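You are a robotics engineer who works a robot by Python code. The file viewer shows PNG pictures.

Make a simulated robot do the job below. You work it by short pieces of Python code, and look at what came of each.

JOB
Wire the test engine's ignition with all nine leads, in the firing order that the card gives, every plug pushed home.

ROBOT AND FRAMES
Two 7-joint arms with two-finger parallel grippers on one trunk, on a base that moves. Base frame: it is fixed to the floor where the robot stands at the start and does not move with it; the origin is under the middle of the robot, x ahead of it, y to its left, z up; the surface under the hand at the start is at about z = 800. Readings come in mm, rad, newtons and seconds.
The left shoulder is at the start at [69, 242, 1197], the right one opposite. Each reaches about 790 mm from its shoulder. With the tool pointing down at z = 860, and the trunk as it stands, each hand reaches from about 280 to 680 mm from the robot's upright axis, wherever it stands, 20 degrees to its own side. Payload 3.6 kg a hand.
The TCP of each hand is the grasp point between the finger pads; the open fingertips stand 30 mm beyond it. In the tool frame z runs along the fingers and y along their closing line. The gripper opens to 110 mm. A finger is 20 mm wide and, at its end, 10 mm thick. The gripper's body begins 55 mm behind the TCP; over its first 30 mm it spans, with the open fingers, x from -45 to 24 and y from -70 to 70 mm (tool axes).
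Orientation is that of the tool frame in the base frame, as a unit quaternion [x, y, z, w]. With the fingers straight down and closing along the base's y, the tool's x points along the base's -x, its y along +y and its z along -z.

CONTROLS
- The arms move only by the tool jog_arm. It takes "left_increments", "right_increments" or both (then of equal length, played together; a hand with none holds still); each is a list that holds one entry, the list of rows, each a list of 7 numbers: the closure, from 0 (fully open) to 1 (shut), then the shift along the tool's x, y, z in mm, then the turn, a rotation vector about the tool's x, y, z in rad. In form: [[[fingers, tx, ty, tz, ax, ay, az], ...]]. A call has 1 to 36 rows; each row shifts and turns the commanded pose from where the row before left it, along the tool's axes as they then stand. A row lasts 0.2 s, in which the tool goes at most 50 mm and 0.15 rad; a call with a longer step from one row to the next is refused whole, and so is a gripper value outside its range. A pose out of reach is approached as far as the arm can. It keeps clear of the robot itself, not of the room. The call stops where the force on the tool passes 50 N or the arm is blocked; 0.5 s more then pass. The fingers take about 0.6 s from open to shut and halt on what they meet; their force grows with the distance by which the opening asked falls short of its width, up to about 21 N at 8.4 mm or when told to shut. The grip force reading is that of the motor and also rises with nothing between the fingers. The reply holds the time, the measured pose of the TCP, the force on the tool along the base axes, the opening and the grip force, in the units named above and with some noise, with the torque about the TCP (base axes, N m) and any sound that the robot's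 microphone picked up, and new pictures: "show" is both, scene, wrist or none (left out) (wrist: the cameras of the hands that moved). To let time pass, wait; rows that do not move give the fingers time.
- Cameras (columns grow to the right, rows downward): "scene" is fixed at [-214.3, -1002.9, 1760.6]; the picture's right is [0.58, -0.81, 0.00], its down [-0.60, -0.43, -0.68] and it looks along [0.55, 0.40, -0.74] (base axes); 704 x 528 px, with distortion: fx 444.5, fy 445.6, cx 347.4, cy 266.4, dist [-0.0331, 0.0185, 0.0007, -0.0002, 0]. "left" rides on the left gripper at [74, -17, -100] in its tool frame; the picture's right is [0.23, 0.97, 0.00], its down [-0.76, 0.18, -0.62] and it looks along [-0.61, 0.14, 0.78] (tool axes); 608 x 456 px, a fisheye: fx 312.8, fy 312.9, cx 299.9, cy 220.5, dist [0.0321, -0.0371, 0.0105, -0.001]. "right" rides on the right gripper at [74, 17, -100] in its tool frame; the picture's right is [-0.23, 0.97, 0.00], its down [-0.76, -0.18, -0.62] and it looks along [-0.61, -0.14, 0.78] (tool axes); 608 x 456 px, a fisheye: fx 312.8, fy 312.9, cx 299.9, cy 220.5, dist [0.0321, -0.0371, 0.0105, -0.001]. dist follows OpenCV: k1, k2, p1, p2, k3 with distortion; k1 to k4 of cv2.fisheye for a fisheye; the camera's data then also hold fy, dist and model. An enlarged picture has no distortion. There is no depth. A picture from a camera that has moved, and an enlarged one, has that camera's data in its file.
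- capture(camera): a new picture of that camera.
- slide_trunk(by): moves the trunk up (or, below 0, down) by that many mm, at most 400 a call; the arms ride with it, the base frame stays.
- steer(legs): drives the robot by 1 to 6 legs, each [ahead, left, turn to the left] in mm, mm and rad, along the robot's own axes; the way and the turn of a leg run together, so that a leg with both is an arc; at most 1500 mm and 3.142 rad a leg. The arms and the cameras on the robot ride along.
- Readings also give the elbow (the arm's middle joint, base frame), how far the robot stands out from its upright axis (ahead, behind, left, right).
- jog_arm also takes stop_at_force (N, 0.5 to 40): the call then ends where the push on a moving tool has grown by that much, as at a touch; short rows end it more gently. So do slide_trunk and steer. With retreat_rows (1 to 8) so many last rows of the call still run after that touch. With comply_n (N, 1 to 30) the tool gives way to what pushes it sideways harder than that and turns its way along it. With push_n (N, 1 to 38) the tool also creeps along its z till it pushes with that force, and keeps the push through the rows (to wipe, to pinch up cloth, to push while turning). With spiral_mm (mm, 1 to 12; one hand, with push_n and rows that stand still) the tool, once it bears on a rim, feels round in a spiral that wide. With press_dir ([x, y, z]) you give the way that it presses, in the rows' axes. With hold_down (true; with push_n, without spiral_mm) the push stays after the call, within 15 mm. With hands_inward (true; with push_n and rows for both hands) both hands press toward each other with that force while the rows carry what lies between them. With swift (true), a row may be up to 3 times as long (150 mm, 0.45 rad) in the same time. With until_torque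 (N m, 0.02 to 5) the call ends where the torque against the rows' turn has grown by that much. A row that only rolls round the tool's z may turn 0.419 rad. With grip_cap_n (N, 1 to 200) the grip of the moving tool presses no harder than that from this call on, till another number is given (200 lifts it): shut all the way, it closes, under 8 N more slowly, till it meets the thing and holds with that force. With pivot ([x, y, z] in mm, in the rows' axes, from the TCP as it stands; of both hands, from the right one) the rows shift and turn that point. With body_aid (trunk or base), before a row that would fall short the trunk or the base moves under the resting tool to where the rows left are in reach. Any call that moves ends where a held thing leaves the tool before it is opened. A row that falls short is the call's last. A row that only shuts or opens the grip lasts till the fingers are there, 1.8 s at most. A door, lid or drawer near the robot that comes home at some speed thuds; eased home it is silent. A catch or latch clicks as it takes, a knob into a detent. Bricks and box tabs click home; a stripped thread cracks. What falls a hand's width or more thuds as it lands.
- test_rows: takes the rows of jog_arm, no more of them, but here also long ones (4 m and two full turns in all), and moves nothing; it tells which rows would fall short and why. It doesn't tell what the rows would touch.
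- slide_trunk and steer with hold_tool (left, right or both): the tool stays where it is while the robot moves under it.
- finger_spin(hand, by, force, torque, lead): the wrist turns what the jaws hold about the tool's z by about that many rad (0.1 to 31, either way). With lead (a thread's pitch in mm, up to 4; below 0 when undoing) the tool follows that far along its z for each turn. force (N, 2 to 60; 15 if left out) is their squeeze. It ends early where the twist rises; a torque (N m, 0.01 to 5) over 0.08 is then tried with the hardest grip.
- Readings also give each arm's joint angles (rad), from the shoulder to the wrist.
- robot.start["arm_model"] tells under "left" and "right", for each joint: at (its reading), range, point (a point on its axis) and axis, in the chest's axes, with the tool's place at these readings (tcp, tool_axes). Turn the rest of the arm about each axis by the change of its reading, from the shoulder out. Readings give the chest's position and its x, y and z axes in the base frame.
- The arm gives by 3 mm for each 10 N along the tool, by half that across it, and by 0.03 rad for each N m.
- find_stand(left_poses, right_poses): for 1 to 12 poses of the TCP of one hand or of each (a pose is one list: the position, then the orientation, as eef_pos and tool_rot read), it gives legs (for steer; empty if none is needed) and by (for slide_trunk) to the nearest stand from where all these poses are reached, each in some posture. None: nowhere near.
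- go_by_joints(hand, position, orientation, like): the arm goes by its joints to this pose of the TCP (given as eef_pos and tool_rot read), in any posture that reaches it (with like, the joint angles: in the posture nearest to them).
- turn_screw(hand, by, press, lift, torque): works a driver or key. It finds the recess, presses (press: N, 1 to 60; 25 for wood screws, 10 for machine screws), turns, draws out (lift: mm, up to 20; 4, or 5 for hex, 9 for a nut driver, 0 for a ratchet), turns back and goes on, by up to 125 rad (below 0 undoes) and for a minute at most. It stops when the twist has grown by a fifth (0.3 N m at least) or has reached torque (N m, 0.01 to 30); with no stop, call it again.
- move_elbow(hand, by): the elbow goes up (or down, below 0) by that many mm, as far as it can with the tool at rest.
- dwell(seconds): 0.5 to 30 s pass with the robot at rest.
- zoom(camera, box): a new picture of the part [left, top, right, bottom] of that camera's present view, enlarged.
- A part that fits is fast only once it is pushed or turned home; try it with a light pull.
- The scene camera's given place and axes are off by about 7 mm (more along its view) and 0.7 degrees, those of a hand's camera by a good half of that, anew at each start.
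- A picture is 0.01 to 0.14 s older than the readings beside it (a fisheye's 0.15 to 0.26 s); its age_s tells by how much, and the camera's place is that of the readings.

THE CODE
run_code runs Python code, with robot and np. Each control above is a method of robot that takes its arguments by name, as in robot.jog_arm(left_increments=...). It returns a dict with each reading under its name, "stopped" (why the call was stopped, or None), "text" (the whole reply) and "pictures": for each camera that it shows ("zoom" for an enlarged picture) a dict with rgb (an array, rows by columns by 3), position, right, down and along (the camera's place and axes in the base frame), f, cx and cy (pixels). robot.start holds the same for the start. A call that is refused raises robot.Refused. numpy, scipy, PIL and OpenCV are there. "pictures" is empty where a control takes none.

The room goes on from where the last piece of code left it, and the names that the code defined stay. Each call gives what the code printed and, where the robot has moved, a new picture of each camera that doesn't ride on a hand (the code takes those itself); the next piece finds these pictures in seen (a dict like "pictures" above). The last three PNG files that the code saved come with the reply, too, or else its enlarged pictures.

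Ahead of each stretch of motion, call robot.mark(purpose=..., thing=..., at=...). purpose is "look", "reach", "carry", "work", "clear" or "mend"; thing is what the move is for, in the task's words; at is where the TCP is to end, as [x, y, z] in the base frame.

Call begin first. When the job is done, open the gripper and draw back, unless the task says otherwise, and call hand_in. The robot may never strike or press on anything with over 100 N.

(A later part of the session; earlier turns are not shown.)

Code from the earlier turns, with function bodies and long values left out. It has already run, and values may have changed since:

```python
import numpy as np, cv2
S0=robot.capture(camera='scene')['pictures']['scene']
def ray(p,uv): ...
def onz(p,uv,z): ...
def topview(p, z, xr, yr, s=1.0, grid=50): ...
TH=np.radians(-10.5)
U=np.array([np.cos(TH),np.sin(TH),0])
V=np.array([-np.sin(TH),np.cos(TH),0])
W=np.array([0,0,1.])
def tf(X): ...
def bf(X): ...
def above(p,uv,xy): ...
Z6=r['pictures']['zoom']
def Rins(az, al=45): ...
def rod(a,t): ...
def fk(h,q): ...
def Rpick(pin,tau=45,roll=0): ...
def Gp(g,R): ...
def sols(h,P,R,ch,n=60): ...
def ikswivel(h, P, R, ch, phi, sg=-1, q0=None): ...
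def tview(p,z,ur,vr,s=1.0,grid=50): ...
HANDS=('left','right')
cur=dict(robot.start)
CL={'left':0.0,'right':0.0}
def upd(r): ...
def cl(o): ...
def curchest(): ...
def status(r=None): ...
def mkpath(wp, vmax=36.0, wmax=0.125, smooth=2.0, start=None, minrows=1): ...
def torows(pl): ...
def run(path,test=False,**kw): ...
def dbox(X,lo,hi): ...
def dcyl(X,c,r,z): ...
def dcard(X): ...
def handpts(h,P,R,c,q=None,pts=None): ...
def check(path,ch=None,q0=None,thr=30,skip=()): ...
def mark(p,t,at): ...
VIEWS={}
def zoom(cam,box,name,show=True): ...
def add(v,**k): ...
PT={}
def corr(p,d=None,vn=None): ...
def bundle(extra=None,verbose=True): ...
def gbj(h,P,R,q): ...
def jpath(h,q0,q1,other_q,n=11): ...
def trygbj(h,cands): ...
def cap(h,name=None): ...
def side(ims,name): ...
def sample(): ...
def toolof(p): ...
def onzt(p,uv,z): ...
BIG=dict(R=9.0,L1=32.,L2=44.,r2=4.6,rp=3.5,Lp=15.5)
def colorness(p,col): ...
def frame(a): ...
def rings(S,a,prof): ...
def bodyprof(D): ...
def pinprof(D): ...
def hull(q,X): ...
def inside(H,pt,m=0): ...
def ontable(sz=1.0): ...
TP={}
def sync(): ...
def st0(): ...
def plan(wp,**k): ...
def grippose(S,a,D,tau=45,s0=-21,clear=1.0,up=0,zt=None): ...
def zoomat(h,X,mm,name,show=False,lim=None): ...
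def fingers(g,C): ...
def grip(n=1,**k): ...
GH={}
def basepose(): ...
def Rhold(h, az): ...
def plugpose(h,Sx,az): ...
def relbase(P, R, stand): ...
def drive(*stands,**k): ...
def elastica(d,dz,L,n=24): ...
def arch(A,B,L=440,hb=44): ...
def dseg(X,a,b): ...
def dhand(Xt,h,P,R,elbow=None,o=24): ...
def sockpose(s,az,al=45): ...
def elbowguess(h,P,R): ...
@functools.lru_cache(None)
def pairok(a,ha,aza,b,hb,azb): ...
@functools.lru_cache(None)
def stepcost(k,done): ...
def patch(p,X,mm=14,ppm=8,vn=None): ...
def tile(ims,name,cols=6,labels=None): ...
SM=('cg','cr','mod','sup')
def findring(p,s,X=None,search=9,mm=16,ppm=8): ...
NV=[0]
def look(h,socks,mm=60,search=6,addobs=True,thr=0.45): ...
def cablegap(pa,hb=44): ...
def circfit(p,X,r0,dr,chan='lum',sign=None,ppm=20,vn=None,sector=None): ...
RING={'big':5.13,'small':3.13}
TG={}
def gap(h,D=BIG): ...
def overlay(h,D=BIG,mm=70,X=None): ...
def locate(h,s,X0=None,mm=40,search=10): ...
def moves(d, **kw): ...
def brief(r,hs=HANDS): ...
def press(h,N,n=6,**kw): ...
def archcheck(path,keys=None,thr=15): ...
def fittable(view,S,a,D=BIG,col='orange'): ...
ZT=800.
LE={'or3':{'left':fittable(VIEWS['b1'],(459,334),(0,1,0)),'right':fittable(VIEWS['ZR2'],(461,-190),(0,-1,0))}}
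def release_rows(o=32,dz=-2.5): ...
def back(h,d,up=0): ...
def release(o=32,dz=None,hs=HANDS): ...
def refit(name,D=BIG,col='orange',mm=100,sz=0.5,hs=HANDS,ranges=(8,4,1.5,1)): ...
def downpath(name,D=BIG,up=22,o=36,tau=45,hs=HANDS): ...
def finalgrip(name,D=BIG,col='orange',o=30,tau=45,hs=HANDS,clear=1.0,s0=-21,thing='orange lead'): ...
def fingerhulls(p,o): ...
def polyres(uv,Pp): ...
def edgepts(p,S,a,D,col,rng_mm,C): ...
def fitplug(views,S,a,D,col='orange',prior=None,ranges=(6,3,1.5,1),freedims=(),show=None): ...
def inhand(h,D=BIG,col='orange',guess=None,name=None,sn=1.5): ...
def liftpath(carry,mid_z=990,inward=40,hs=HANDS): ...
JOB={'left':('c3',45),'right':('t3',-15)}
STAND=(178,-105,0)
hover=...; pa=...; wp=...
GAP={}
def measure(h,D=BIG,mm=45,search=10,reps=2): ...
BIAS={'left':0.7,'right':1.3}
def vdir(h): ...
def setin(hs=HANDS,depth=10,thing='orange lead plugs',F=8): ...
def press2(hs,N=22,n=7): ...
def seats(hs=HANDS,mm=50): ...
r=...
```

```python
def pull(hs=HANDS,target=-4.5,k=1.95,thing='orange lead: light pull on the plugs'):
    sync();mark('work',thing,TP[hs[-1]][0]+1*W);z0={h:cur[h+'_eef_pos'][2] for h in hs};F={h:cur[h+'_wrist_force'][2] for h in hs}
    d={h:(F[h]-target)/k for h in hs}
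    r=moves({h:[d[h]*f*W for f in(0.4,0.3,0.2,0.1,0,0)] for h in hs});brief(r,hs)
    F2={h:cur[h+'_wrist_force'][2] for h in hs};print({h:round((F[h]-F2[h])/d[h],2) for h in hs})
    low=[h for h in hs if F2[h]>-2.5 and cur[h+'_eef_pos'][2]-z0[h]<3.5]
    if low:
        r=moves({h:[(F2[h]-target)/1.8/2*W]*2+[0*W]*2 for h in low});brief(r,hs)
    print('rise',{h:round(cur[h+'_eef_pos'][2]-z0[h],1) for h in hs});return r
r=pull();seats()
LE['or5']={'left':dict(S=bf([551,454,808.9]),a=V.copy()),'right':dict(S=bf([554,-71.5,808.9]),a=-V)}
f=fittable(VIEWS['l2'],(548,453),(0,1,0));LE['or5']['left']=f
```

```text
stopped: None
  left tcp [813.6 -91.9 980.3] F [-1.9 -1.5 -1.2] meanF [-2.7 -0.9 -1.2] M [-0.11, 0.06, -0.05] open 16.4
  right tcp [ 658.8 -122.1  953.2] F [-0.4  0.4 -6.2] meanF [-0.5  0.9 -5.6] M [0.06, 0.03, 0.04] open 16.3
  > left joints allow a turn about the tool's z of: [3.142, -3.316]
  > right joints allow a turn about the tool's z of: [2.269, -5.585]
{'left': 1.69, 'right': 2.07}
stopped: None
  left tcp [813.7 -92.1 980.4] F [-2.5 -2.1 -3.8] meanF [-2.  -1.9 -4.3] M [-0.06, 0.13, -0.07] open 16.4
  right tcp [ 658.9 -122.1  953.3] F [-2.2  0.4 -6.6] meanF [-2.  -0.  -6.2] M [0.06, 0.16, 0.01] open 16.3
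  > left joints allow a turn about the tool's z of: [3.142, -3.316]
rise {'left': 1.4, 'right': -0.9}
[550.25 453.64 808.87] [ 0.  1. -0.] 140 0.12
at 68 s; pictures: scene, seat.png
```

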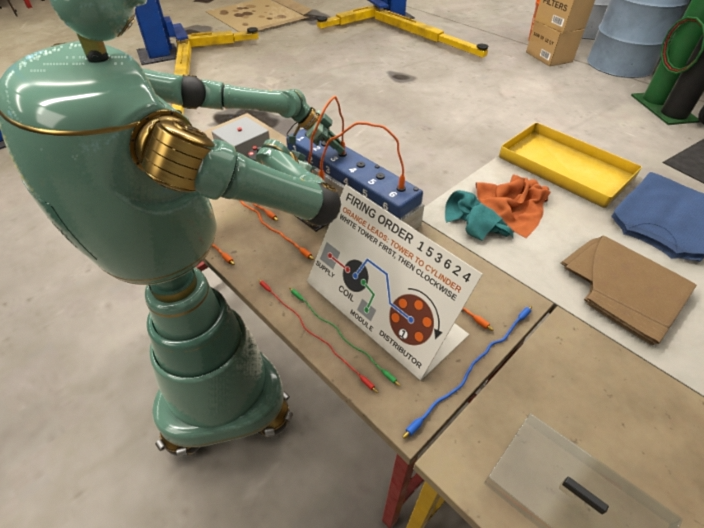

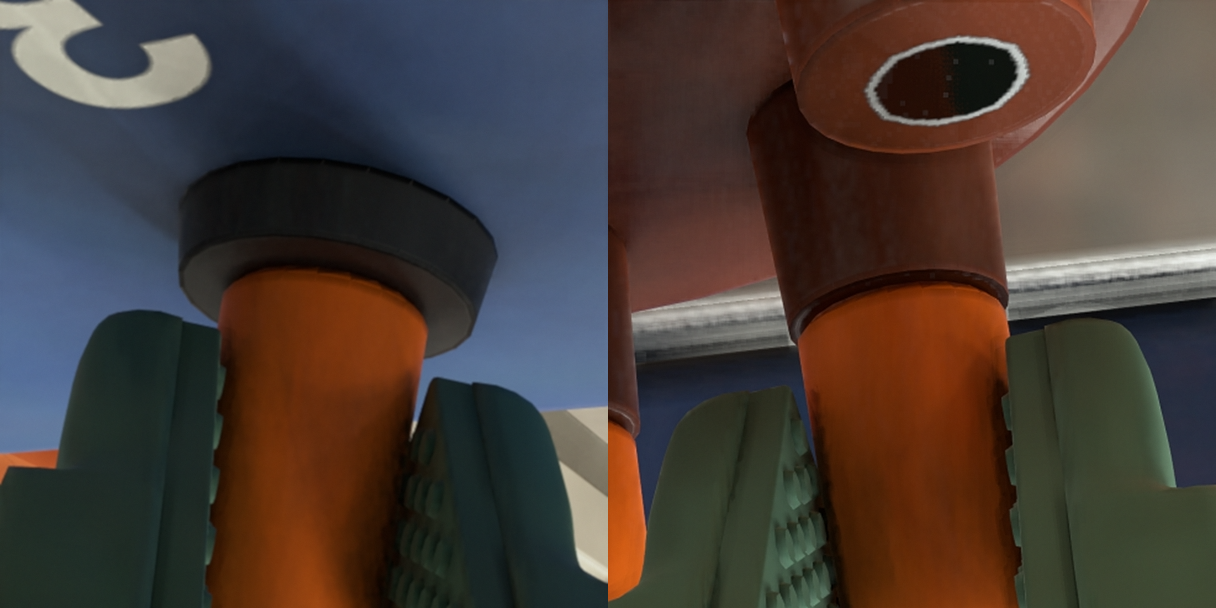

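```python
DONE=['6','3']
S0['cam']='scene';qs=corr(S0)
print('leg foot',tf(onz(qs,(189,301),0)),'leg top',tf(above(qs,(152,215),onz(qs,(189,301),0))))
for uv in [(400,458),(394,490),(387,525),(432,490),(410,527)]:
    o,d=ray(qs,uv);t=(330-o@U)/(d@U);print(uv,tf(o+t*d))
print('wheels',tf(onz(qs,(232,425),30)),tf(onz(qs,(122,470),30)))
def grippose(S,a,D,tau=45,s0=-21,clear=1.0,up=0,zt=None,yaw=0):
    a=np.array([a[0],a[1],0]);a/=np.linalg.norm(a);R=Rpick(rod(W,np.radians(yaw))@a,tau);c=S+a*s0;c[2]=(ZT if zt is None else zt)+clear+up
    return c-R@np.array([-10,0,30.]),R
for yaw in(0,8,12):
    fin={h:[(*grippose(LE['or5'][h]['S'],LE['or5'][h]['a'],BIG,yaw=yaw if h=='right' else 0),cl(32))] for h in HANDS}
    def chestat(st):return (bf([st[0],st[1],0])+21*rod(W,np.radians(st[2]))@U+1320*W,rod(W,TH+np.radians(st[2]))@rod([0,1,0],0.055))
    QP={h:[1.08,0.2,-2.0,1.2,1.6,-2.0,0.4] for h in HANDS}
    print(yaw,check(fin,ch=chestat((175,150,0)),q0=QP,thr=40))
```

```text
leg foot [345.81 537.2    0.  ] leg top [345.86 537.19 568.76]
(400, 458) [ 330.   -831.59  658.96]
(394, 490) [ 330.   -835.55  414.74]
(387, 525) [ 330.   -840.15   26.76]
(432, 490) [ 330.   -931.01  657.09]
(410, 527) [ 330.   -916.17  253.55]
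wheels [ 140.87 -169.56   30.  ] [-258.81  -30.38   30.  ]
check 0 {('left', 'finger', 'table'): (1.0, 0), ('left', 'body', 'table'): (36.4, 0), ('left', 'body', 'supply'): (17.9, 0), ('right', 'finger', 'table'): (1.0, 0), ('right', 'body', 'table'): (36.4, 0), ('right', 'finger', 'module'): (23.8, 0), ('right', 'body', 'module'): (9.1, 0), ('right', 'body', 'coil'): (18.9, 0), ('right', 'wrist', 'coil'): (10.9, 0), ('right', 'arm', 'coil'): (39.8, 0), 'hands': (70.2, 0)}
0 {'left': array([ 1.1 ,  0.38, -2.05,  1.38,  1.58, -2.01,  0.46]), 'right': array([ 1.08,  0.15, -2.02,  1.21,  1.7 , -2.1 ,  0.52])}
check 0 {('left', 'finger', 'table'): (1.0, 0), ('left', 'body', 'table'): (36.4, 0), ('left', 'body', 'supply'): (17.9, 0), ('right', 'finger', 'table'): (1.0, 0), ('right', 'body', 'table'): (36.4, 0), ('right', 'finger', 'module'): (28.8, 0), ('right', 'body', 'module'): (9.1, 0), ('right', 'body', 'coil'): (23.6, 0), ('right', 'wrist', 'coil'): (30.0, 0), 'hands': (72.3, 0)}
8 {'left': array([ 1.1 ,  0.38, -2.05,  1.38,  1.58, -2.01,  0.46]), 'right': array([ 1.08,  0.17, -2.06,  1.3 ,  1.61, -2.09,  0.48])}
check 0 {('left', 'finger', 'table'): (1.0, 0), ('left', 'body', 'table'): (36.4, 0), ('left', 'body', 'supply'): (17.9, 0), ('right', 'finger', 'table'): (1.0, 0), ('right', 'body', 'table'): (36.4, 0), ('right', 'finger', 'module'): (30.4, 0), ('right', 'body', 'module'): (9.4, 0), ('right', 'body', 'coil'): (28.8, 0), ('right', 'wrist', 'coil'): (39.8, 0), 'hands': (75.3, 0)}
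12 {'left': array([ 1.1 ,  0.38, -2.05,  1.38,  1.58, -2.01,  0.46]), 'right': array([ 1.09,  0.19, -2.07,  1.35,  1.56, -2.08,  0.46])}
at 68 s; pictures: none, as the robot has not moved
```

```python
YAW={'left':0,'right':12}
def downpath(name,D=BIG,up=22,o=36,tau=45,hs=HANDS):
    wp={h:[(*grippose(LE[name][h]['S'],LE[name][h]['a'],D,tau=tau,up=up+50,yaw=YAW[h]),cl(o)),(*grippose(LE[name][h]['S'],LE[name][h]['a'],D,tau=tau,up=up,yaw=YAW[h]),cl(o))] for h in hs}
    return plan(wp,vmax=[36,22])
def finalgrip(name,D=BIG,col='orange',o=30,tau=45,hs=HANDS,clear=0.8,s0=-21,thing='orange lead'):
    ims=refit(name,D,col,mm=85,sz=4,hs=hs,ranges=(5,3,1.5,1));wp={};start={}
    for h in hs:
        f=LE[name][h];z=VIEWS['t_%s_%s_%d'%(name,h,int(cur['clock']))];start[h]=(*toolof(z),CL[h])
        wp[h]=[(*grippose(f['S'],f['a'],D,tau=tau,s0=s0,zt=f['S'][2]-D['R'],clear=clear,yaw=YAW[h]),cl(o))]
        d=wp[h][0][0]-start[h][0];print(h,'step',tf(d));assert np.hypot(d[0],d[1])<9 and -34<d[2]<-8
    pa=mkpath(wp,start=start,vmax=8,smooth=1);side(ims,'down.png')
    mark('reach',thing,wp[hs[-1]][-1][0]);r=run(pa,stop_at_force=4);brief(r,hs)
    if r['stopped']:return r
    r=grip(**{h:1 for h in hs});brief(r,hs)
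    for h in hs:
        P,R=wp[h][0][:2];a=np.array([np.sin(np.radians(90-tau)),0,np.cos(np.radians(90-tau))]);GH[h]=((R.T@(LE[name][h]['S']-P))*[1,0,1],a)
    side([inhand(h,D,col)['ims'][0] for h in hs],'fit.png');return r
def back(h,d,up=0,o=27):
    P,R=TP[h];return (P-d*R[:,2]+up*W,R,cl(o))
NEXT=(175,150,0)
pre={h:relbase(*grippose(LE['or5'][h]['S']-45*U,LE['or5'][h]['a'],BIG,tau=20,up=240,yaw=YAW[h]),NEXT) for h in HANDS}
def leavewp():return {'left':[back('left',45),back('left',120,30,32),(*pre['left'],cl(40))],'right':[back('right',45),back('right',100,20,32),(*pre['right'],cl(40))]}
sync();c0=dict(CL);CL.update(left=cl(27),right=cl(27));pa=plan(leavewp(),vmax=[20,36,38]);CL.update(c0)
check(pa,thr=50);archcheck({h:pa[h][4:] for h in HANDS},thr=30);run(pa,test=True)
```

```text
check 22 {('left', 'finger', 'engine'): (6.5, 0), ('left', 'cam', 'engine'): (49.2, 0), ('right', 'finger', 'dist'): (4.8, 0), 'hands': (60.6, 0)}
arches {('left', '3'): (25.9, 1, [701.0, -113.0, 1138.0]), ('right', '3'): (29.2, 0, [675.0, -115.0, 982.0])}
22 rows: every row is in reach
at 68 s; pictures: scene
```

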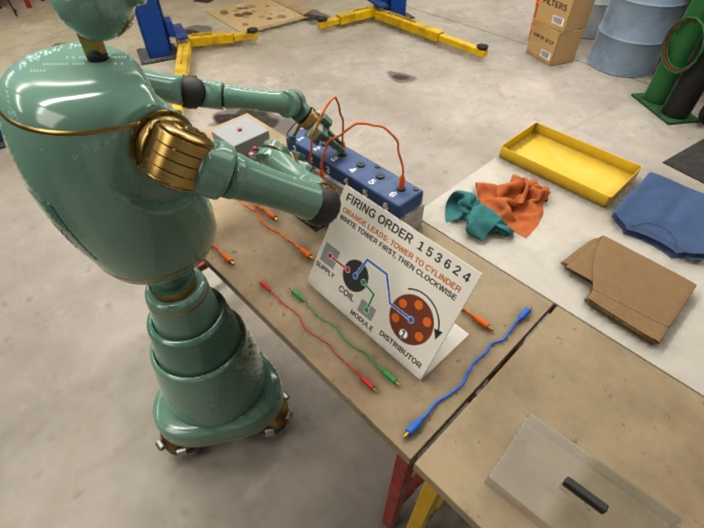

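```python
mark('clear','orange lead',pre['right'][0]);r=release(27);brief(r)
sync();pa=plan(leavewp(),vmax=[20,36,38]);r=run(pa);brief(r)
if not r['stopped']:
    mark('reach','orange lead',grippose(LE['or5']['right']['S'],LE['or5']['right']['a'],BIG)[0])
    r=drive(NEXT);status(r)
    side(refit('or5'),'fit.png')
    pa=downpath('or5');check(pa);archcheck(pa);run(pa,test=True)
```

```text
stopped: None
  left tcp [812.7 -89.3 981.1] F [-0.1 -0.6  0.2] meanF None M [0.0, -0.01, 0.02] open 27.7
  right tcp [ 659.2 -120.2  952.6] F [ 0.1 -0.2 -0.4] meanF None M [0.02, 0.01, -0.02] open 27.1
  > left joints allow a turn about the tool's z of: [3.142, -3.316]
  > right joints allow a turn about the tool's z of: [2.269, -5.585]
stopped: None
  left tcp [ 507.4  178.4 1071.1] F [0.7 0.4 0.5] meanF None M [0.0, 0.02, 0.0] open 39.9
  right tcp [ 514.6 -301.4 1071.4] F [ 0.3  1.  -0.4] meanF None M [0.03, 0.01, -0.03] open 39.9
  > left joints allow a turn about the tool's z of: [3.84, -2.618]
  > right joints allow a turn about the tool's z of: [2.618, -3.84]
left tcp(t) [ 505.4  423.4 1071.4] F [-0.4  0.4  0.2] open 39.9 gf 0.1 q [ 1.53  0.97 -1.73  2.3   2.07 -2.2   0.56] el [ 411.  631. 1296.]
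right tcp(t) [ 511.5  -55.1 1069.9] F [ 0.1 -0.1 -0.8] open 39.9 gf 0.1 q [ 1.51  0.72 -1.7   2.27  2.11 -2.27  0.61] el [ 470. -276. 1285.]
base [175.7 148.8] 0.2 chest z 1318.8 t 77.0
left plug [551.08 452.14 808.84] [-0.  1.  0.] 148 0.06 change [ 0.83 -1.5  -0.03]
right plug [554.95 -74.59 808.67] [ 0. -1.  0.] 147 0.16 change [ 0.95 -3.09 -0.23]
check 10 {'hands': (77.2, 8), ('left', 'body', 'supply'): (16.5, 9), ('right', 'finger', 'module'): (28.4, 9), ('left', 'finger', 'table'): (23.0, 10), ('right', 'finger', 'table'): (23.0, 10), ('right', 'body', 'module'): (24.1, 10)}
arches {}
10 rows: every row is in reach
at 77 s; pictures: scene, fit.png
```

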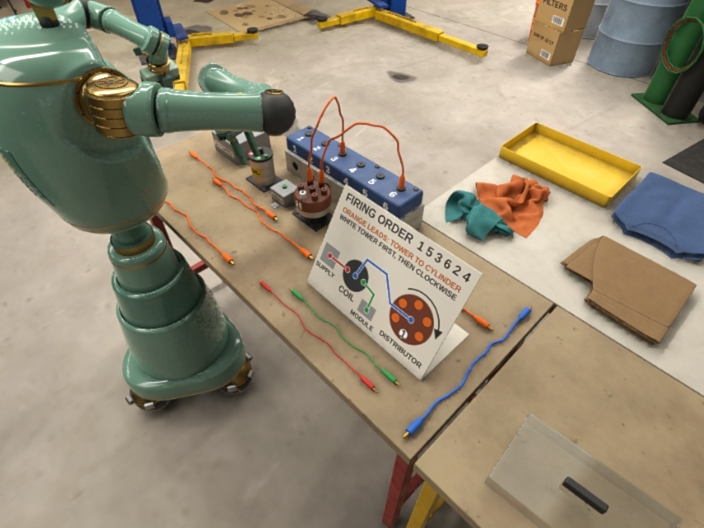

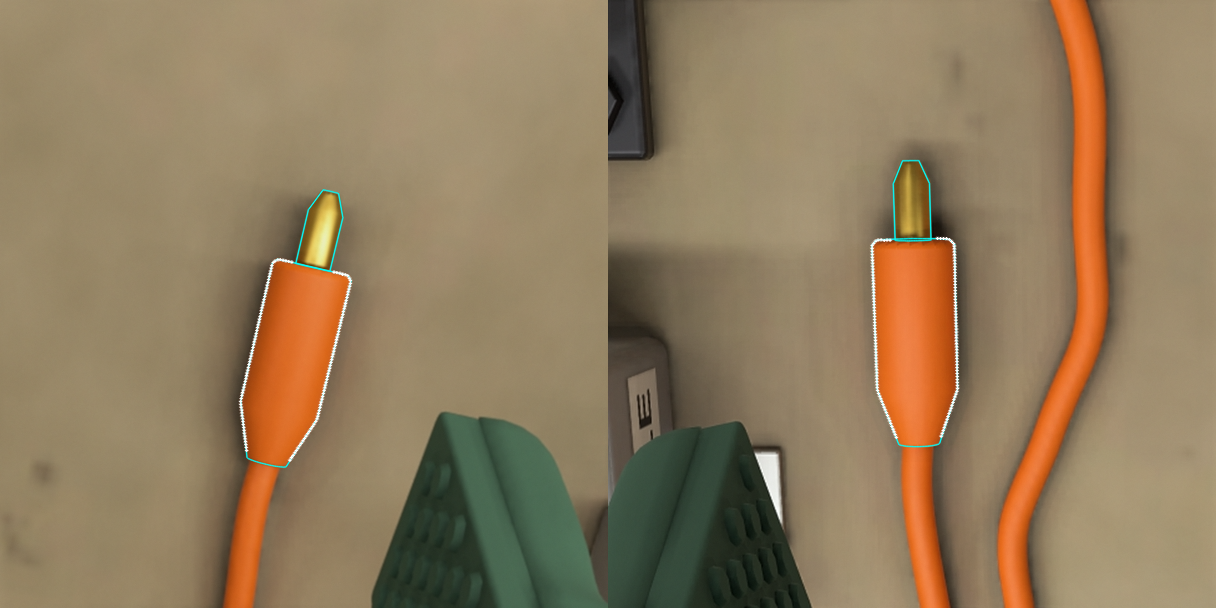

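```python
mark('reach','orange lead',pa['right'][-1][0]);r=run(pa);brief(r)
if not r['stopped']:r=finalgrip('or5',o=31)
```

```text
stopped: None
  left tcp [552.1 416.3 851.1] F [-0.   0.8  0.3] meanF None M [-0.04, 0.0, 0.01] open 36.8
  right tcp [552.6 -39.1 852.1] F [ 0.6 -0.2 -0.5] meanF None M [-0.04, 0.01, 0.01] open 36.2
  > left joints allow a turn about the tool's z of: [3.491, -2.443]
  > right joints allow a turn about the tool's z of: [2.443, -3.491]
left plug [552.63 452.32 807.53] [-0.  1. -0.] 146 0.09 change [ 1.55  0.18 -1.31]
right plug [555.04 -69.64 808.81] [ 0. -1. -0.] 148 0.17 change [0.09 4.95 0.13]
left step [  0.73  -0.03 -22.32]
right step [  0.36   1.   -22.27]
stopped: None
  left tcp [551.8 417.4 831. ] F [-0.1  0.1 -0.2] meanF None M [0.02, 0.0, 0.05] open 30.8
  right tcp [551.2 -37.6 829.9] F [0.5 0.2 0.2] meanF None M [0.0, 0.04, 0.01] open 31.3
  > left joints allow a turn about the tool's z of: [3.316, -2.443]
  > right joints allow a turn about the tool's z of: [3.491, -3.316]
stopped: None
  left tcp [551.8 418.  831.1] F [-0.  -0.5 -0.1] meanF [-0.2 -0.3 -0.1] M [-0.02, 0.0, 0.0] open 16.4
  right tcp [551.2 -37.5 830.1] F [-0.3 -0.2 -0.3] meanF [-0.3  0.2  0.2] M [0.02, 0.0, -0.03] open 16.7
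  > left joints allow a turn about the tool's z of: [3.316, -2.443]
  > right joints allow a turn about the tool's z of: [3.491, -3.316]
left in hand: shoulder [ 8.91 -0.39 37.5 ] angle 44.9 -0.6 tip [20.27 -0.56 48.91] 80 0.34
right in hand: shoulder [11.55  0.72 40.38] angle 44.8 1.7 tip [22.89  1.21 51.8 ] 85 0.25
at 82 s; pictures: scene, down.png, fit.png
```

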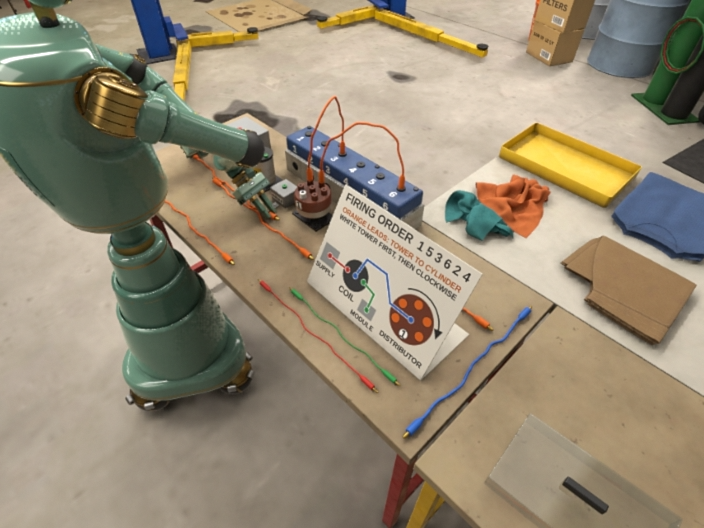

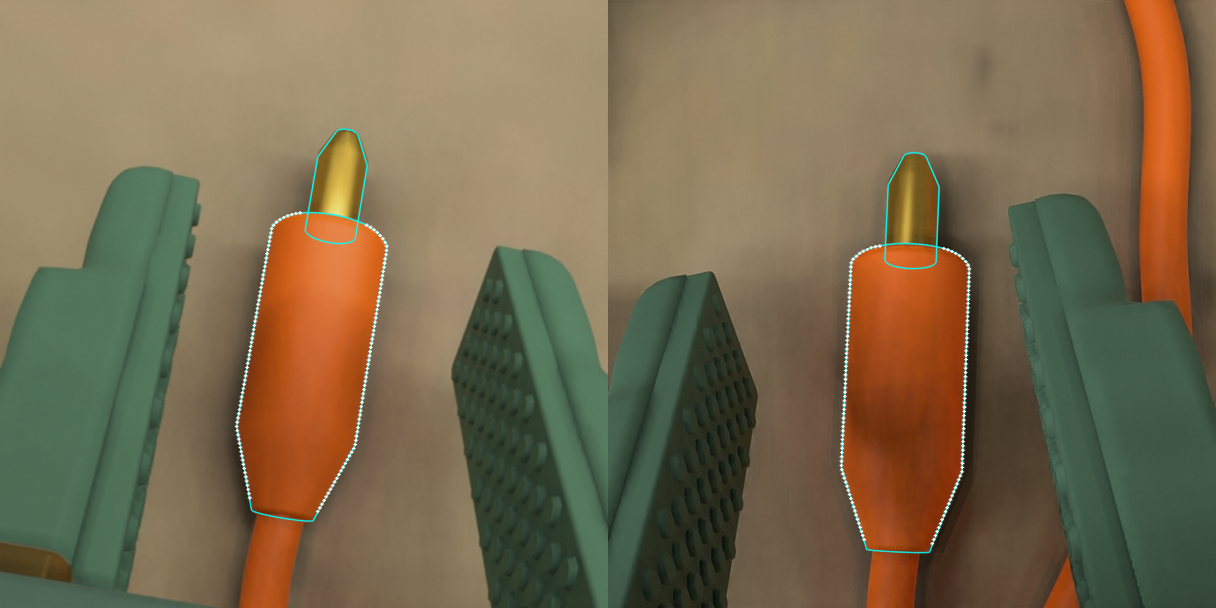

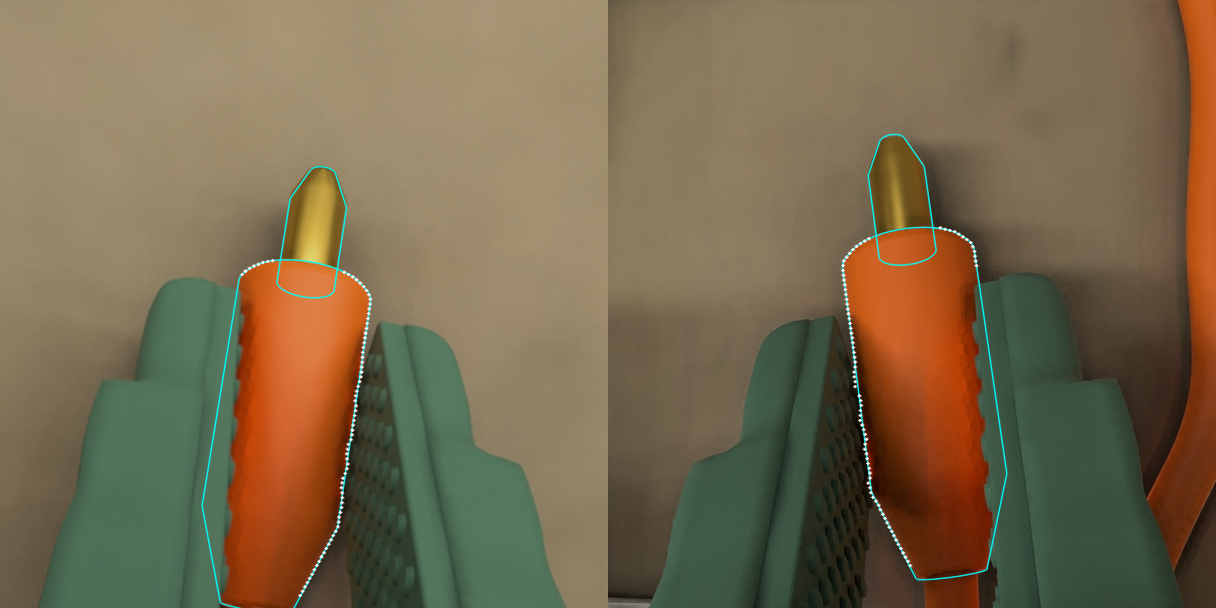

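```python
JOB={'left':('c2',45),'right':('t5',-25)};STAND=(178,-85,0)
carry={'left':relbase(*plugpose('left',bf([630,100,1110]),45),STAND),'right':relbase(*plugpose('right',bf([560,-150,1080]),-25),STAND)}
pa=liftpath(carry,mid_z=1010);check(pa,thr=45);archcheck(pa,thr=40);print(cablegap(pa));run(pa,test=True)
fin={h:[(*plugpose(h,PT[JOB[h][0]],JOB[h][1]),1.)] for h in HANDS}
QI={'left':[1.1,0.5,-1.3,1.3,1.5,-0.8,0.2],'right':[1.,0.5,-1.4,1.7,0.8,-1.1,1.1]}
print(check(fin,ch=chestat(STAND),q0=QI,thr=60));archcheck(fin,thr=50)
```

```text
check 22 {('left', 'finger', 'table'): (1.0, 0), ('left', 'body', 'table'): (36.6, 0), ('left', 'body', 'supply'): (16.6, 3), ('right', 'finger', 'table'): (1.3, 0), ('right', 'body', 'table'): (36.4, 0), ('right', 'finger', 'module'): (38.6, 0), ('right', 'body', 'module'): (10.1, 0), ('right', 'body', 'coil'): (25.8, 3), ('right', 'wrist', 'coil'): (39.8, 0), 'hands': (69.8, 2), ('right', 'IK', ''): (np.float64(-5.389387102658292), 22)}
arches {}
[434, 433, 429, 421, 411, 401, 391, 381, 372, 363, 353, 341, 331, 321, 312, 303, 295, 287, 280, 273, 267, 263, 261]
22 rows: every row is in reach
check 0 {('left', 'finger', 'engine'): (5.0, 0), ('left', 'body', 'engine'): (55.2, 0), ('left', 'cam', 'engine'): (49.3, 0), ('left', 'cam', 'coil'): (44.0, 0), ('right', 'finger', 'engine'): (57.4, 0), ('right', 'finger', 'dist'): (6.7, 0), 'hands': (149.6, 0)}
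{'left': array([ 1.1 ,  0.38, -1.31,  1.1 ,  1.4 , -0.72,  0.03]), 'right': array([ 0.85,  0.67, -1.38,  1.89,  0.56, -1.13,  1.3 ])}
arches {('right', '6'): (14.7, 0, [695.0, -148.0, 945.0]), ('right', '3'): (36.9, 0, [676.0, -115.0, 945.0])}
at 82 s; pictures: scene
```

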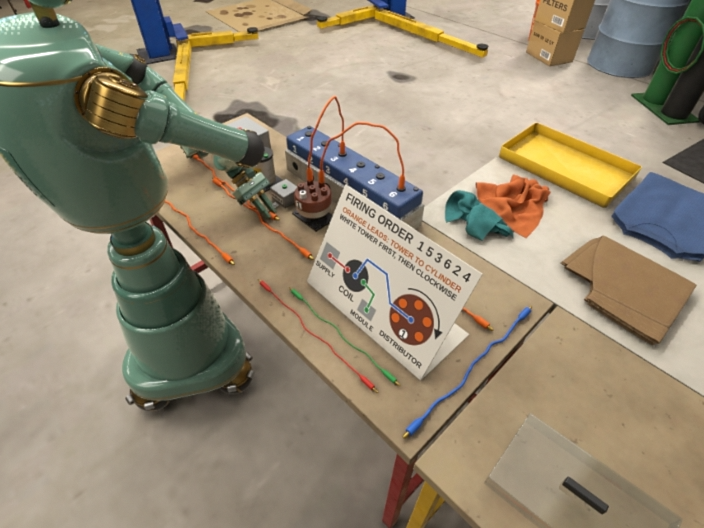

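```python
carry['right']=relbase(*plugpose('right',bf([578,-160,1070]),-25),STAND)
pa=liftpath(carry,mid_z=1010)
mark('carry','orange lead',plugpose('right',PT['t5'],-25)[0]);r=run(pa);brief(r)
if not r['stopped']:
    r=drive(STAND);status(r)
    side([inhand(h)['ims'][0] for h in HANDS],'fit.png')
    wp={h:[hover(h,95,8),hover(h,10)] for h in HANDS}
    pa=plan(wp,vmax=[34,20]);check(pa,thr=45);archcheck(pa,thr=30);print(cablegap(pa));run(pa,test=True)
    z=zoom('scene',[220,30,440,230],'sc')
```

```text
stopped: None
  left tcp [ 614.6  348.2 1143.7] F [ 0.4  0.8 -0.3] meanF None M [0.01, -0.01, 0.0] open 16.5
  right tcp [ 561.6   62.8 1108.7] F [ 0.6  0.5 -0.4] meanF None M [0.0, 0.03, -0.02] open 16.3
  > left joints allow a turn about the tool's z of: [3.491, -2.443]
  > right joints allow a turn about the tool's z of: [2.094, -5.585]
left tcp(t) [ 615.8  104.5 1144.2] F [ 1.   0.9 -0.1] open 16.5 gf 21.1 q [ 1.16  1.2  -1.19  2.27  1.45 -1.03  0.59] el [ 345.  427. 1265.]
right tcp(t) [ 561.8 -179.1 1108.2] F [ 0.  -0.1 -0.9] open 16.3 gf 20.8 q [ 1.    0.69 -1.27  2.47  1.05 -1.87  1.69] el [ 434. -512. 1178.]
base [182.6 -92.3] -0.0 chest z 1318.7 t 89.5
left in hand: shoulder [ 8.93 -0.37 37.3 ] angle 45.0 -0.2 tip [20.31 -0.42 48.69] 61 0.31
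right in hand: shoulder [11.98  0.58 39.65] angle 44.6 0.8 tip [23.28  0.81 51.12] 75 1.04
check 13 {'hands': (149.3, 13), ('left', 'finger', 'engine'): (30.9, 13), ('right', 'finger', 'dist'): (32.7, 13)}
arches {('right', '6'): (16.1, 13, [695.0, -148.0, 956.0])}
[270, 268, 260, 251, 243, 236, 232, 229, 227, 225, 224, 222, 221, 220]
13 rows: every row is in reach
at 89 s; pictures: scene, fit.png, sc.png
```

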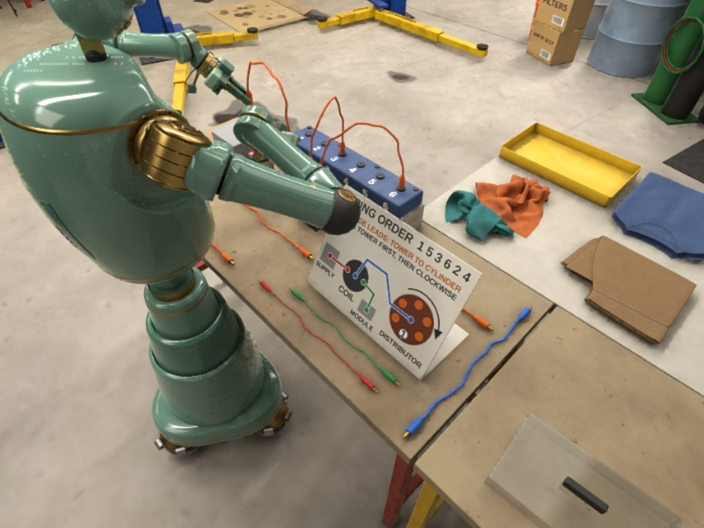

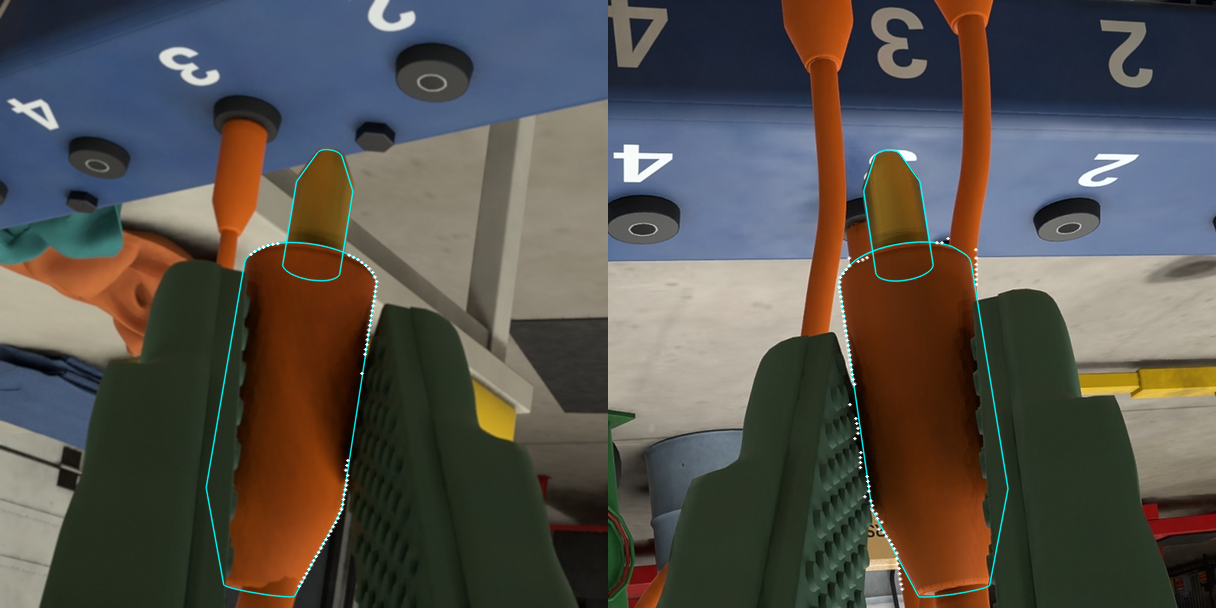

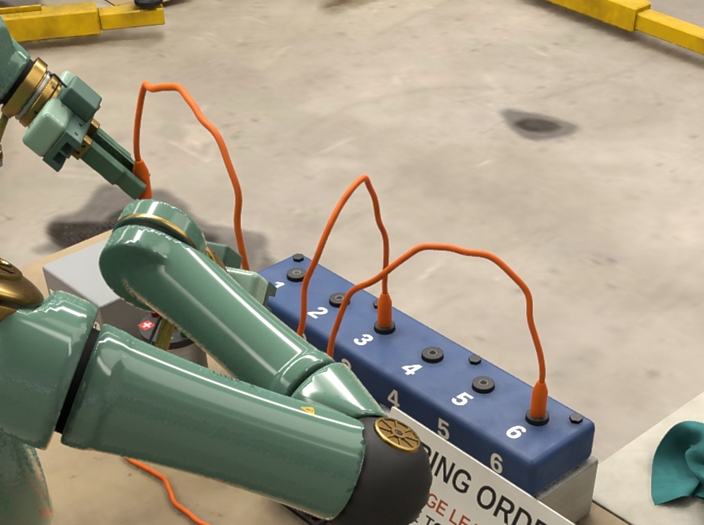

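```python
a_=np.array([np.sin(np.radians(44.8)),0.015,np.cos(np.radians(44.8))]);GH['right']=(np.array([11.65,0.6,40.2]),a_/np.linalg.norm(a_))
wp={h:[hover(h,95,8),hover(h,10)] for h in HANDS};pa=plan(wp,vmax=[34,20])
mark('carry','orange lead',wp['right'][-1][0]);r=run(pa);status(r)
for h in HANDS:measure(h)
side([overlay(h) for h in HANDS],'fit.png')
sync();check({h:[(*TP[h],1)] for h in HANDS},thr=70)
z=zoom('scene',[240,50,440,230],'sc')
```

```text
left tcp(t) [ 810.8   -9.1 1003. ] F [-0.5  0.  -1.1] open 16.5 gf 20.8 q [ 1.1   0.42 -1.23  1.18  1.4  -0.81  0.07] el [ 478.  248. 1175.]
right tcp(t) [ 657.6 -189.9  982.9] F [ 0.2  0.  -0.1] open 16.3 gf 20.7 q [ 0.85  0.66 -1.31  1.95  0.65 -1.22  1.27] el [ 413. -504. 1138.]
base [182.6 -92.2] -0.0 chest z 1318.4 t 92.5
left c2 score 0.91 r 5.157 n 120 res 0.026 vs map [-0.2   0.87  0.43] gap [-0.13  2.19 -8.9 ] along -1.6 side 1.5 tilt 0.2
left c2 score 0.92 r 5.157 n 120 res 0.028 vs map [-0.2   0.87  0.43] gap [-0.13  2.19 -8.9 ] along -1.6 side 1.5 tilt 0.2
right t5 score 0.98 r 5.215 n 120 res 0.031 vs map [ 0.46 -0.78  1.36] gap [ 0.42 -0.9  -9.48] along -0.0 side -1.0 tilt 0.1
right t5 score 0.97 r 5.210 n 120 res 0.033 vs map [ 0.59 -0.74  1.27] gap [ 0.55 -0.85 -9.57] along 0.1 side -1.0 tilt 0.1
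check 0 {('left', 'finger', 'engine'): (30.3, 0), ('left', 'cam', 'engine'): (69.5, 0), ('left', 'cam', 'coil'): (68.3, 0), ('right', 'finger', 'engine'): (62.1, 0), ('right', 'finger', 'dist'): (33.8, 0), ('right', 'body', 'card'): (61.9, 0), 'hands': (149.6, 0)}
at 92 s; pictures: scene, fit.png, sc.png
```

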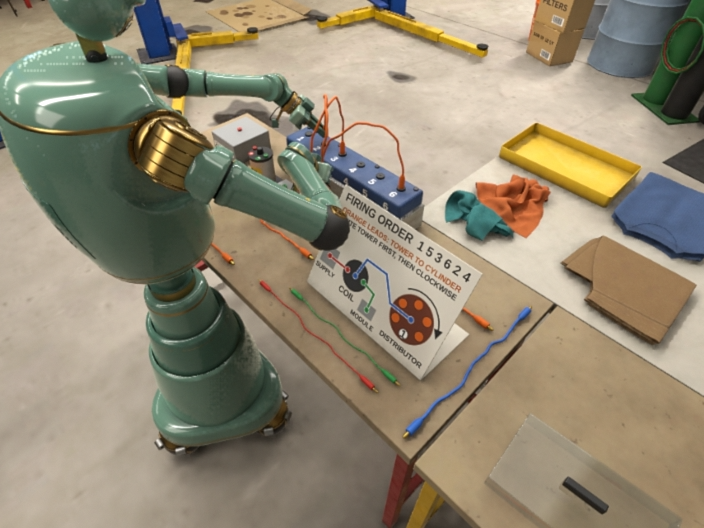

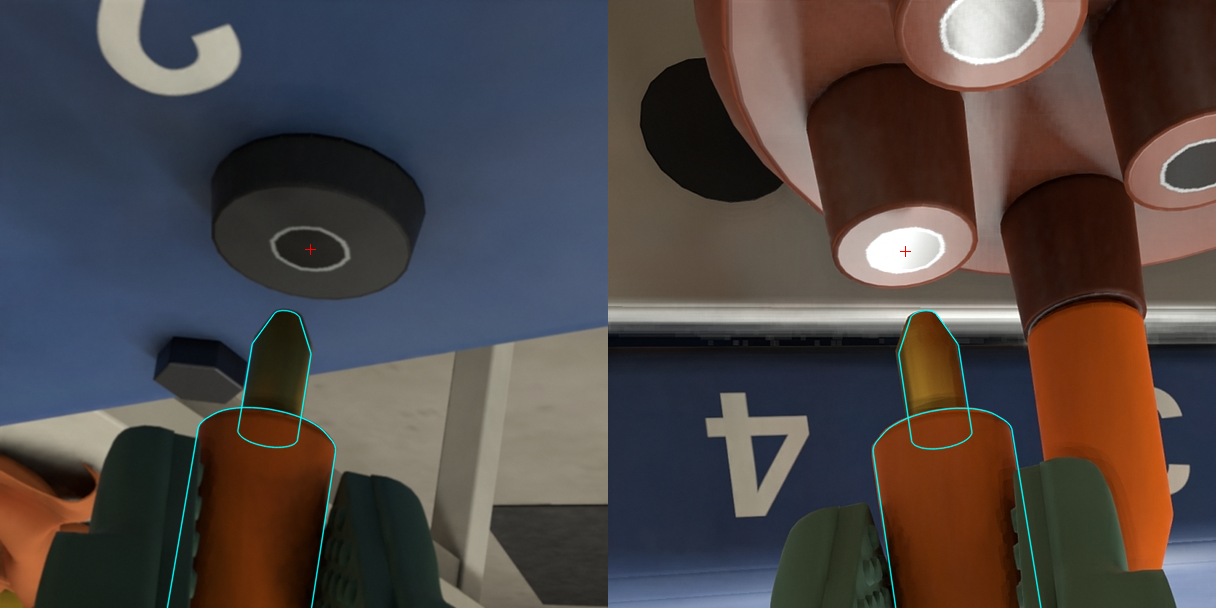

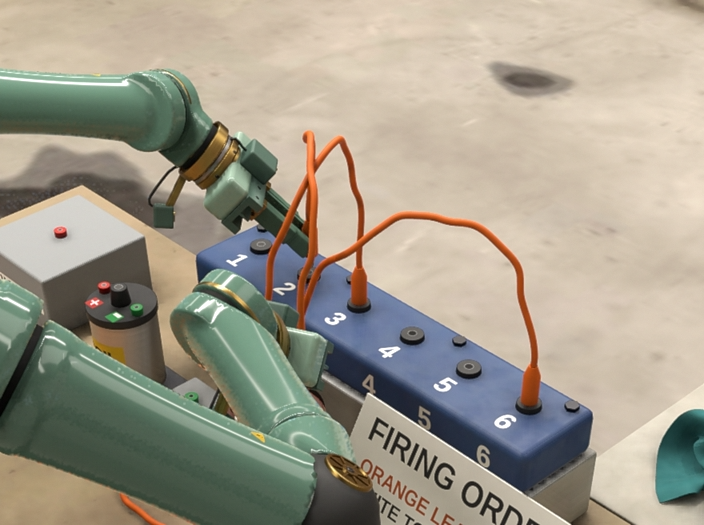

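```python
BIAS={'left':0.3,'right':0.0}
r=setin()
if not r['stopped']:
    r=press2(HANDS)
    if r['text'].count('snap')==2:r=pull(k=1.85)
seats()
```

```text
stopped: None
  left tcp [811.2  -5.5 985.9] F [-1.9  1.5  3.8] meanF None M [0.0, 0.02, -0.05] open 16.5
  right tcp [ 658.1 -189.2  963.3] F [-1.2  0.5  1.9] meanF None M [0.06, 0.03, 0.04] open 16.3
  > left joints allow a turn about the tool's z of: [2.967, -3.142]
  > right joints allow a turn about the tool's z of: [2.793, -5.411]
   left along force -2.4 side -0.3
   right along force -0.9 side 1.0
stopped: None
  left tcp [810.7  -4.9 977.7] F [-1.6  3.4 20.1] meanF [-2.1  3.  13.6] M [-0.26, -0.08, -0.01] open 16.5
  right tcp [ 657.4 -190.5  957.1] F [-1.2 -1.6 21.5] meanF [-0.7 -0.9 12.4] M [0.06, -0.25, -0.08] open 16.3
  > left joints allow a turn about the tool's z of: [2.967, -3.142]
  > right joints allow a turn about the tool's z of: [2.793, -5.411]
  > heard: snap, snap
stopped: None
  left tcp [810.9  -6.3 979.5] F [-2.2 -0.2  0.3] meanF [-2.3 -0.2 -0.3] M [-0.06, 0.06, -0.06] open 16.5
  right tcp [ 659.  -189.1  957.9] F [-1.5  2.5 -7. ] meanF [-0.5  2.4 -6.4] M [0.1, 0.15, 0.01] open 16.3
  > left joints allow a turn about the tool's z of: [2.967, -3.142]
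  > right joints allow a turn about the tool's z of: [2.793, -5.411]
{'left': 1.49, 'right': 2.03}
stopped: None
  left tcp [811.2  -6.5 979.8] F [-2.9 -0.5 -6.5] meanF [-2.   0.1 -6.6] M [0.05, 0.15, -0.06] open 16.5
  right tcp [ 659.1 -189.1  957.9] F [-3.2  2.  -6.3] meanF [-2.4  1.5 -6.8] M [0.09, 0.22, 0.05] open 16.3
  > left joints allow a turn about the tool's z of: [2.967, -3.142]
rise {'left': 2.1, 'right': 0.8}
at 98 s; pictures: scene, seat.png
```

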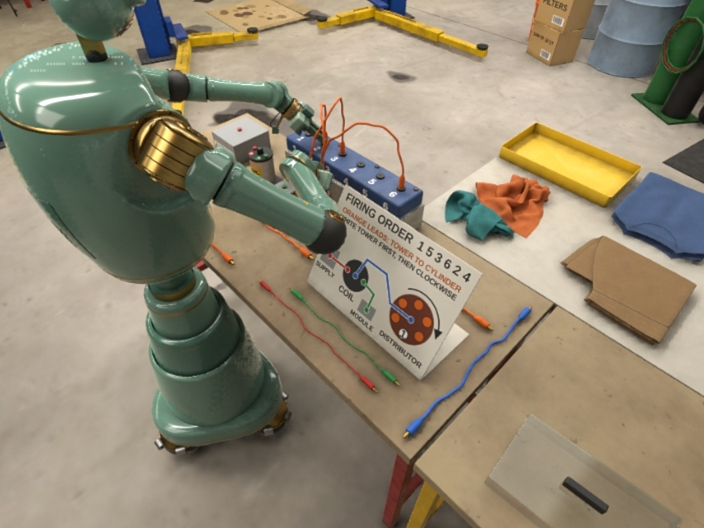

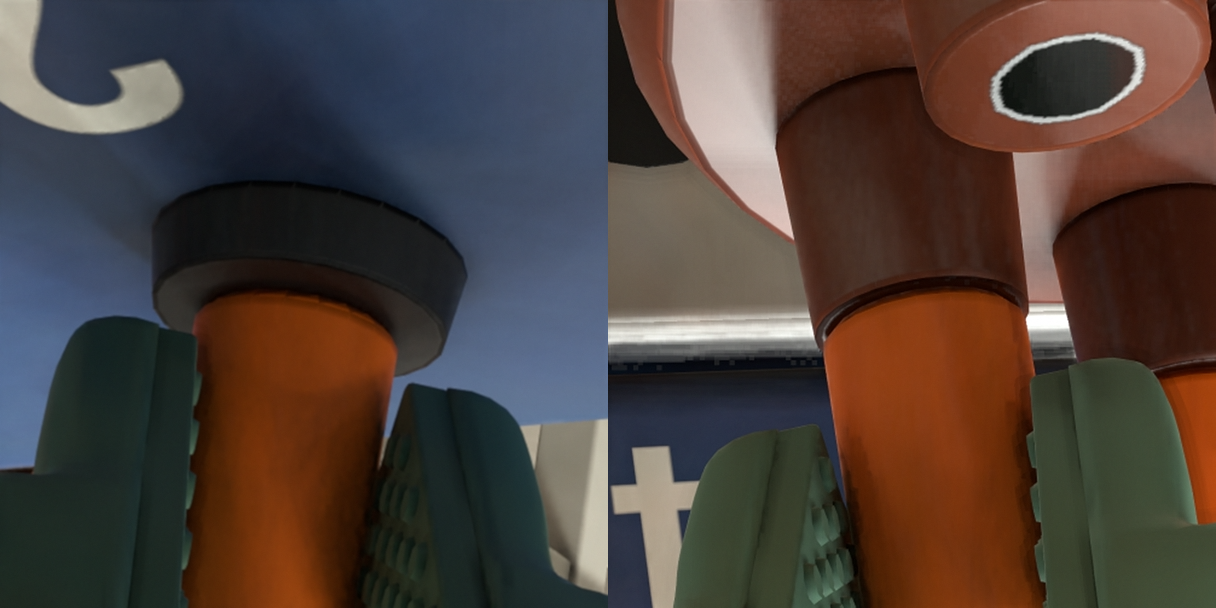

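```python
DONE=['6','3','2']
Z6['cam']='scene'
im1=topview(corr(Z6),60,(-400,400),(-400,400),0.8,100)
z=zoom('scene',[350,250,620,528],'right_end');im2=tview(corr(z),808,(250,900),(-1250,-650),1.0)
side([im1,im2],'foot.png')
z=zoom('scene',[370,420,500,528],'legs')
```

```text
at 98 s; pictures: right_end.png, foot.png, legs.png
```

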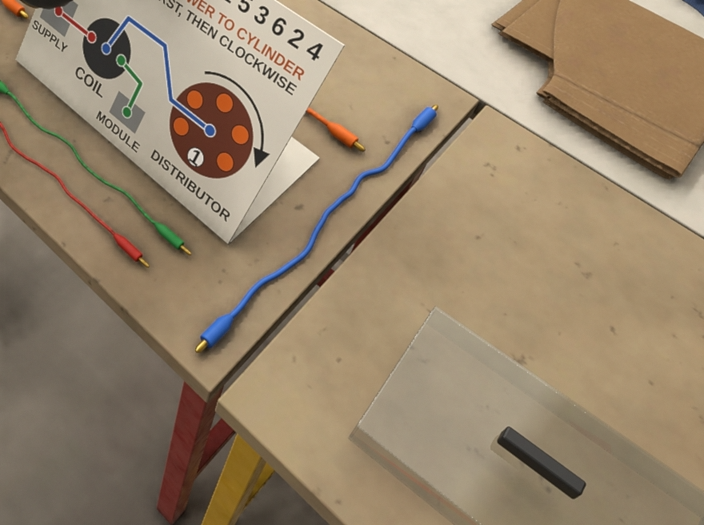

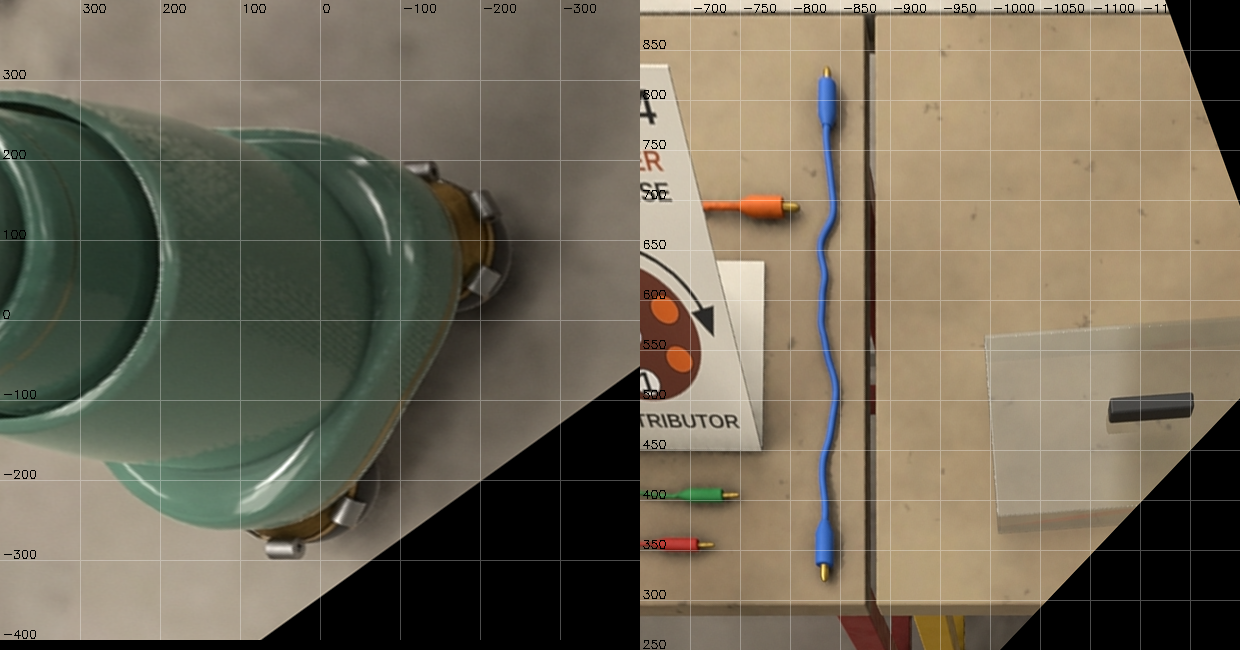

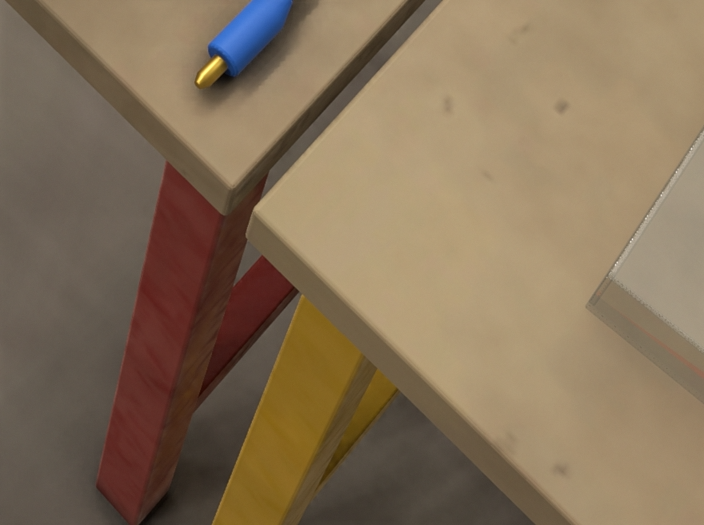

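```python
f=fitplug([VIEWS['right_end']],bf([336,-834,808.9]),-U,BIG,'blue',prior=ontable(0.1));print(tf(f['S']),tf(f['a']),f['n'],f['rms'])
LE['blue']={'right':f};YAW={'left':0,'right':-18}
NEXT=(85,-640,0)
pre={'right':relbase(*grippose(f['S'],f['a'],BIG,tau=20,up=250,yaw=-18),NEXT),'left':relbase(*Gp([440,-420,1130],Rins(60,30)),NEXT)}
def leavewp():return {'left':[back('left',45),back('left',130,30,32),(*pre['left'],cl(40))],'right':[back('right',45),back('right',100,20,32),(*pre['right'],cl(40))]}
sync();c0=dict(CL);CL.update(left=cl(27),right=cl(27));pa=plan(leavewp(),vmax=[20,36,38]);CL.update(c0)
q=check(pa,thr=60);archcheck({h:pa[h][4:] for h in HANDS},thr=40);run(pa,test=True);print(q)
st={'right':(*grippose(f['S'],f['a'],BIG,tau=20,up=250,yaw=-18),cl(40)),'left':(*Gp([440,-420,1130],Rins(60,30)),cl(40))}
pb=mkpath({'right':[(*grippose(f['S'],f['a'],BIG,up=70,yaw=-18),cl(38)),(*grippose(f['S'],f['a'],BIG,yaw=-18),cl(36))],'left':[None,None]},start=st)
print(check(pb,ch=chestat(NEXT),q0=q,thr=60))
```

```text
[ 335.74 -833.77  808.87] [-1.  0.  0.] 142 0.44
check 18 {('left', 'finger', 'engine'): (6.2, 0), ('left', 'body', 'engine'): (56.7, 0), ('left', 'cam', 'engine'): (50.1, 0), ('left', 'cam', 'coil'): (45.6, 0), ('right', 'finger', 'engine'): (54.0, 0), ('right', 'finger', 'dist'): (9.0, 0), 'hands': (150.6, 0), ('right', 'body', 'card'): (50.0, 3)}
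arches {('left', '2'): (35.8, 0, [823.0, -22.0, 1027.0]), ('right', '2'): (30.5, 0, [676.0, -181.0, 982.0])}
18 rows: every row is in reach
{'left': array([ 1.25,  1.37, -1.17,  2.4 ,  1.94, -1.32,  0.33]), 'right': array([ 1.23,  0.96, -1.33,  2.29,  2.36, -2.  ,  2.29])}
check 10 {'hands': (319.0, 0), ('right', 'body', 'card'): (20.9, 10), ('right', 'finger', 'table'): (1.0, 10), ('right', 'body', 'table'): (36.4, 10), ('right', 'wrist', 'card'): (53.2, 10)}
{'left': array([ 1.25,  1.37, -1.18,  2.41,  1.92, -1.31,  0.34]), 'right': array([ 0.72,  0.6 , -1.33,  1.29,  2.19, -1.89,  1.51])}
at 98 s; pictures: scene
```

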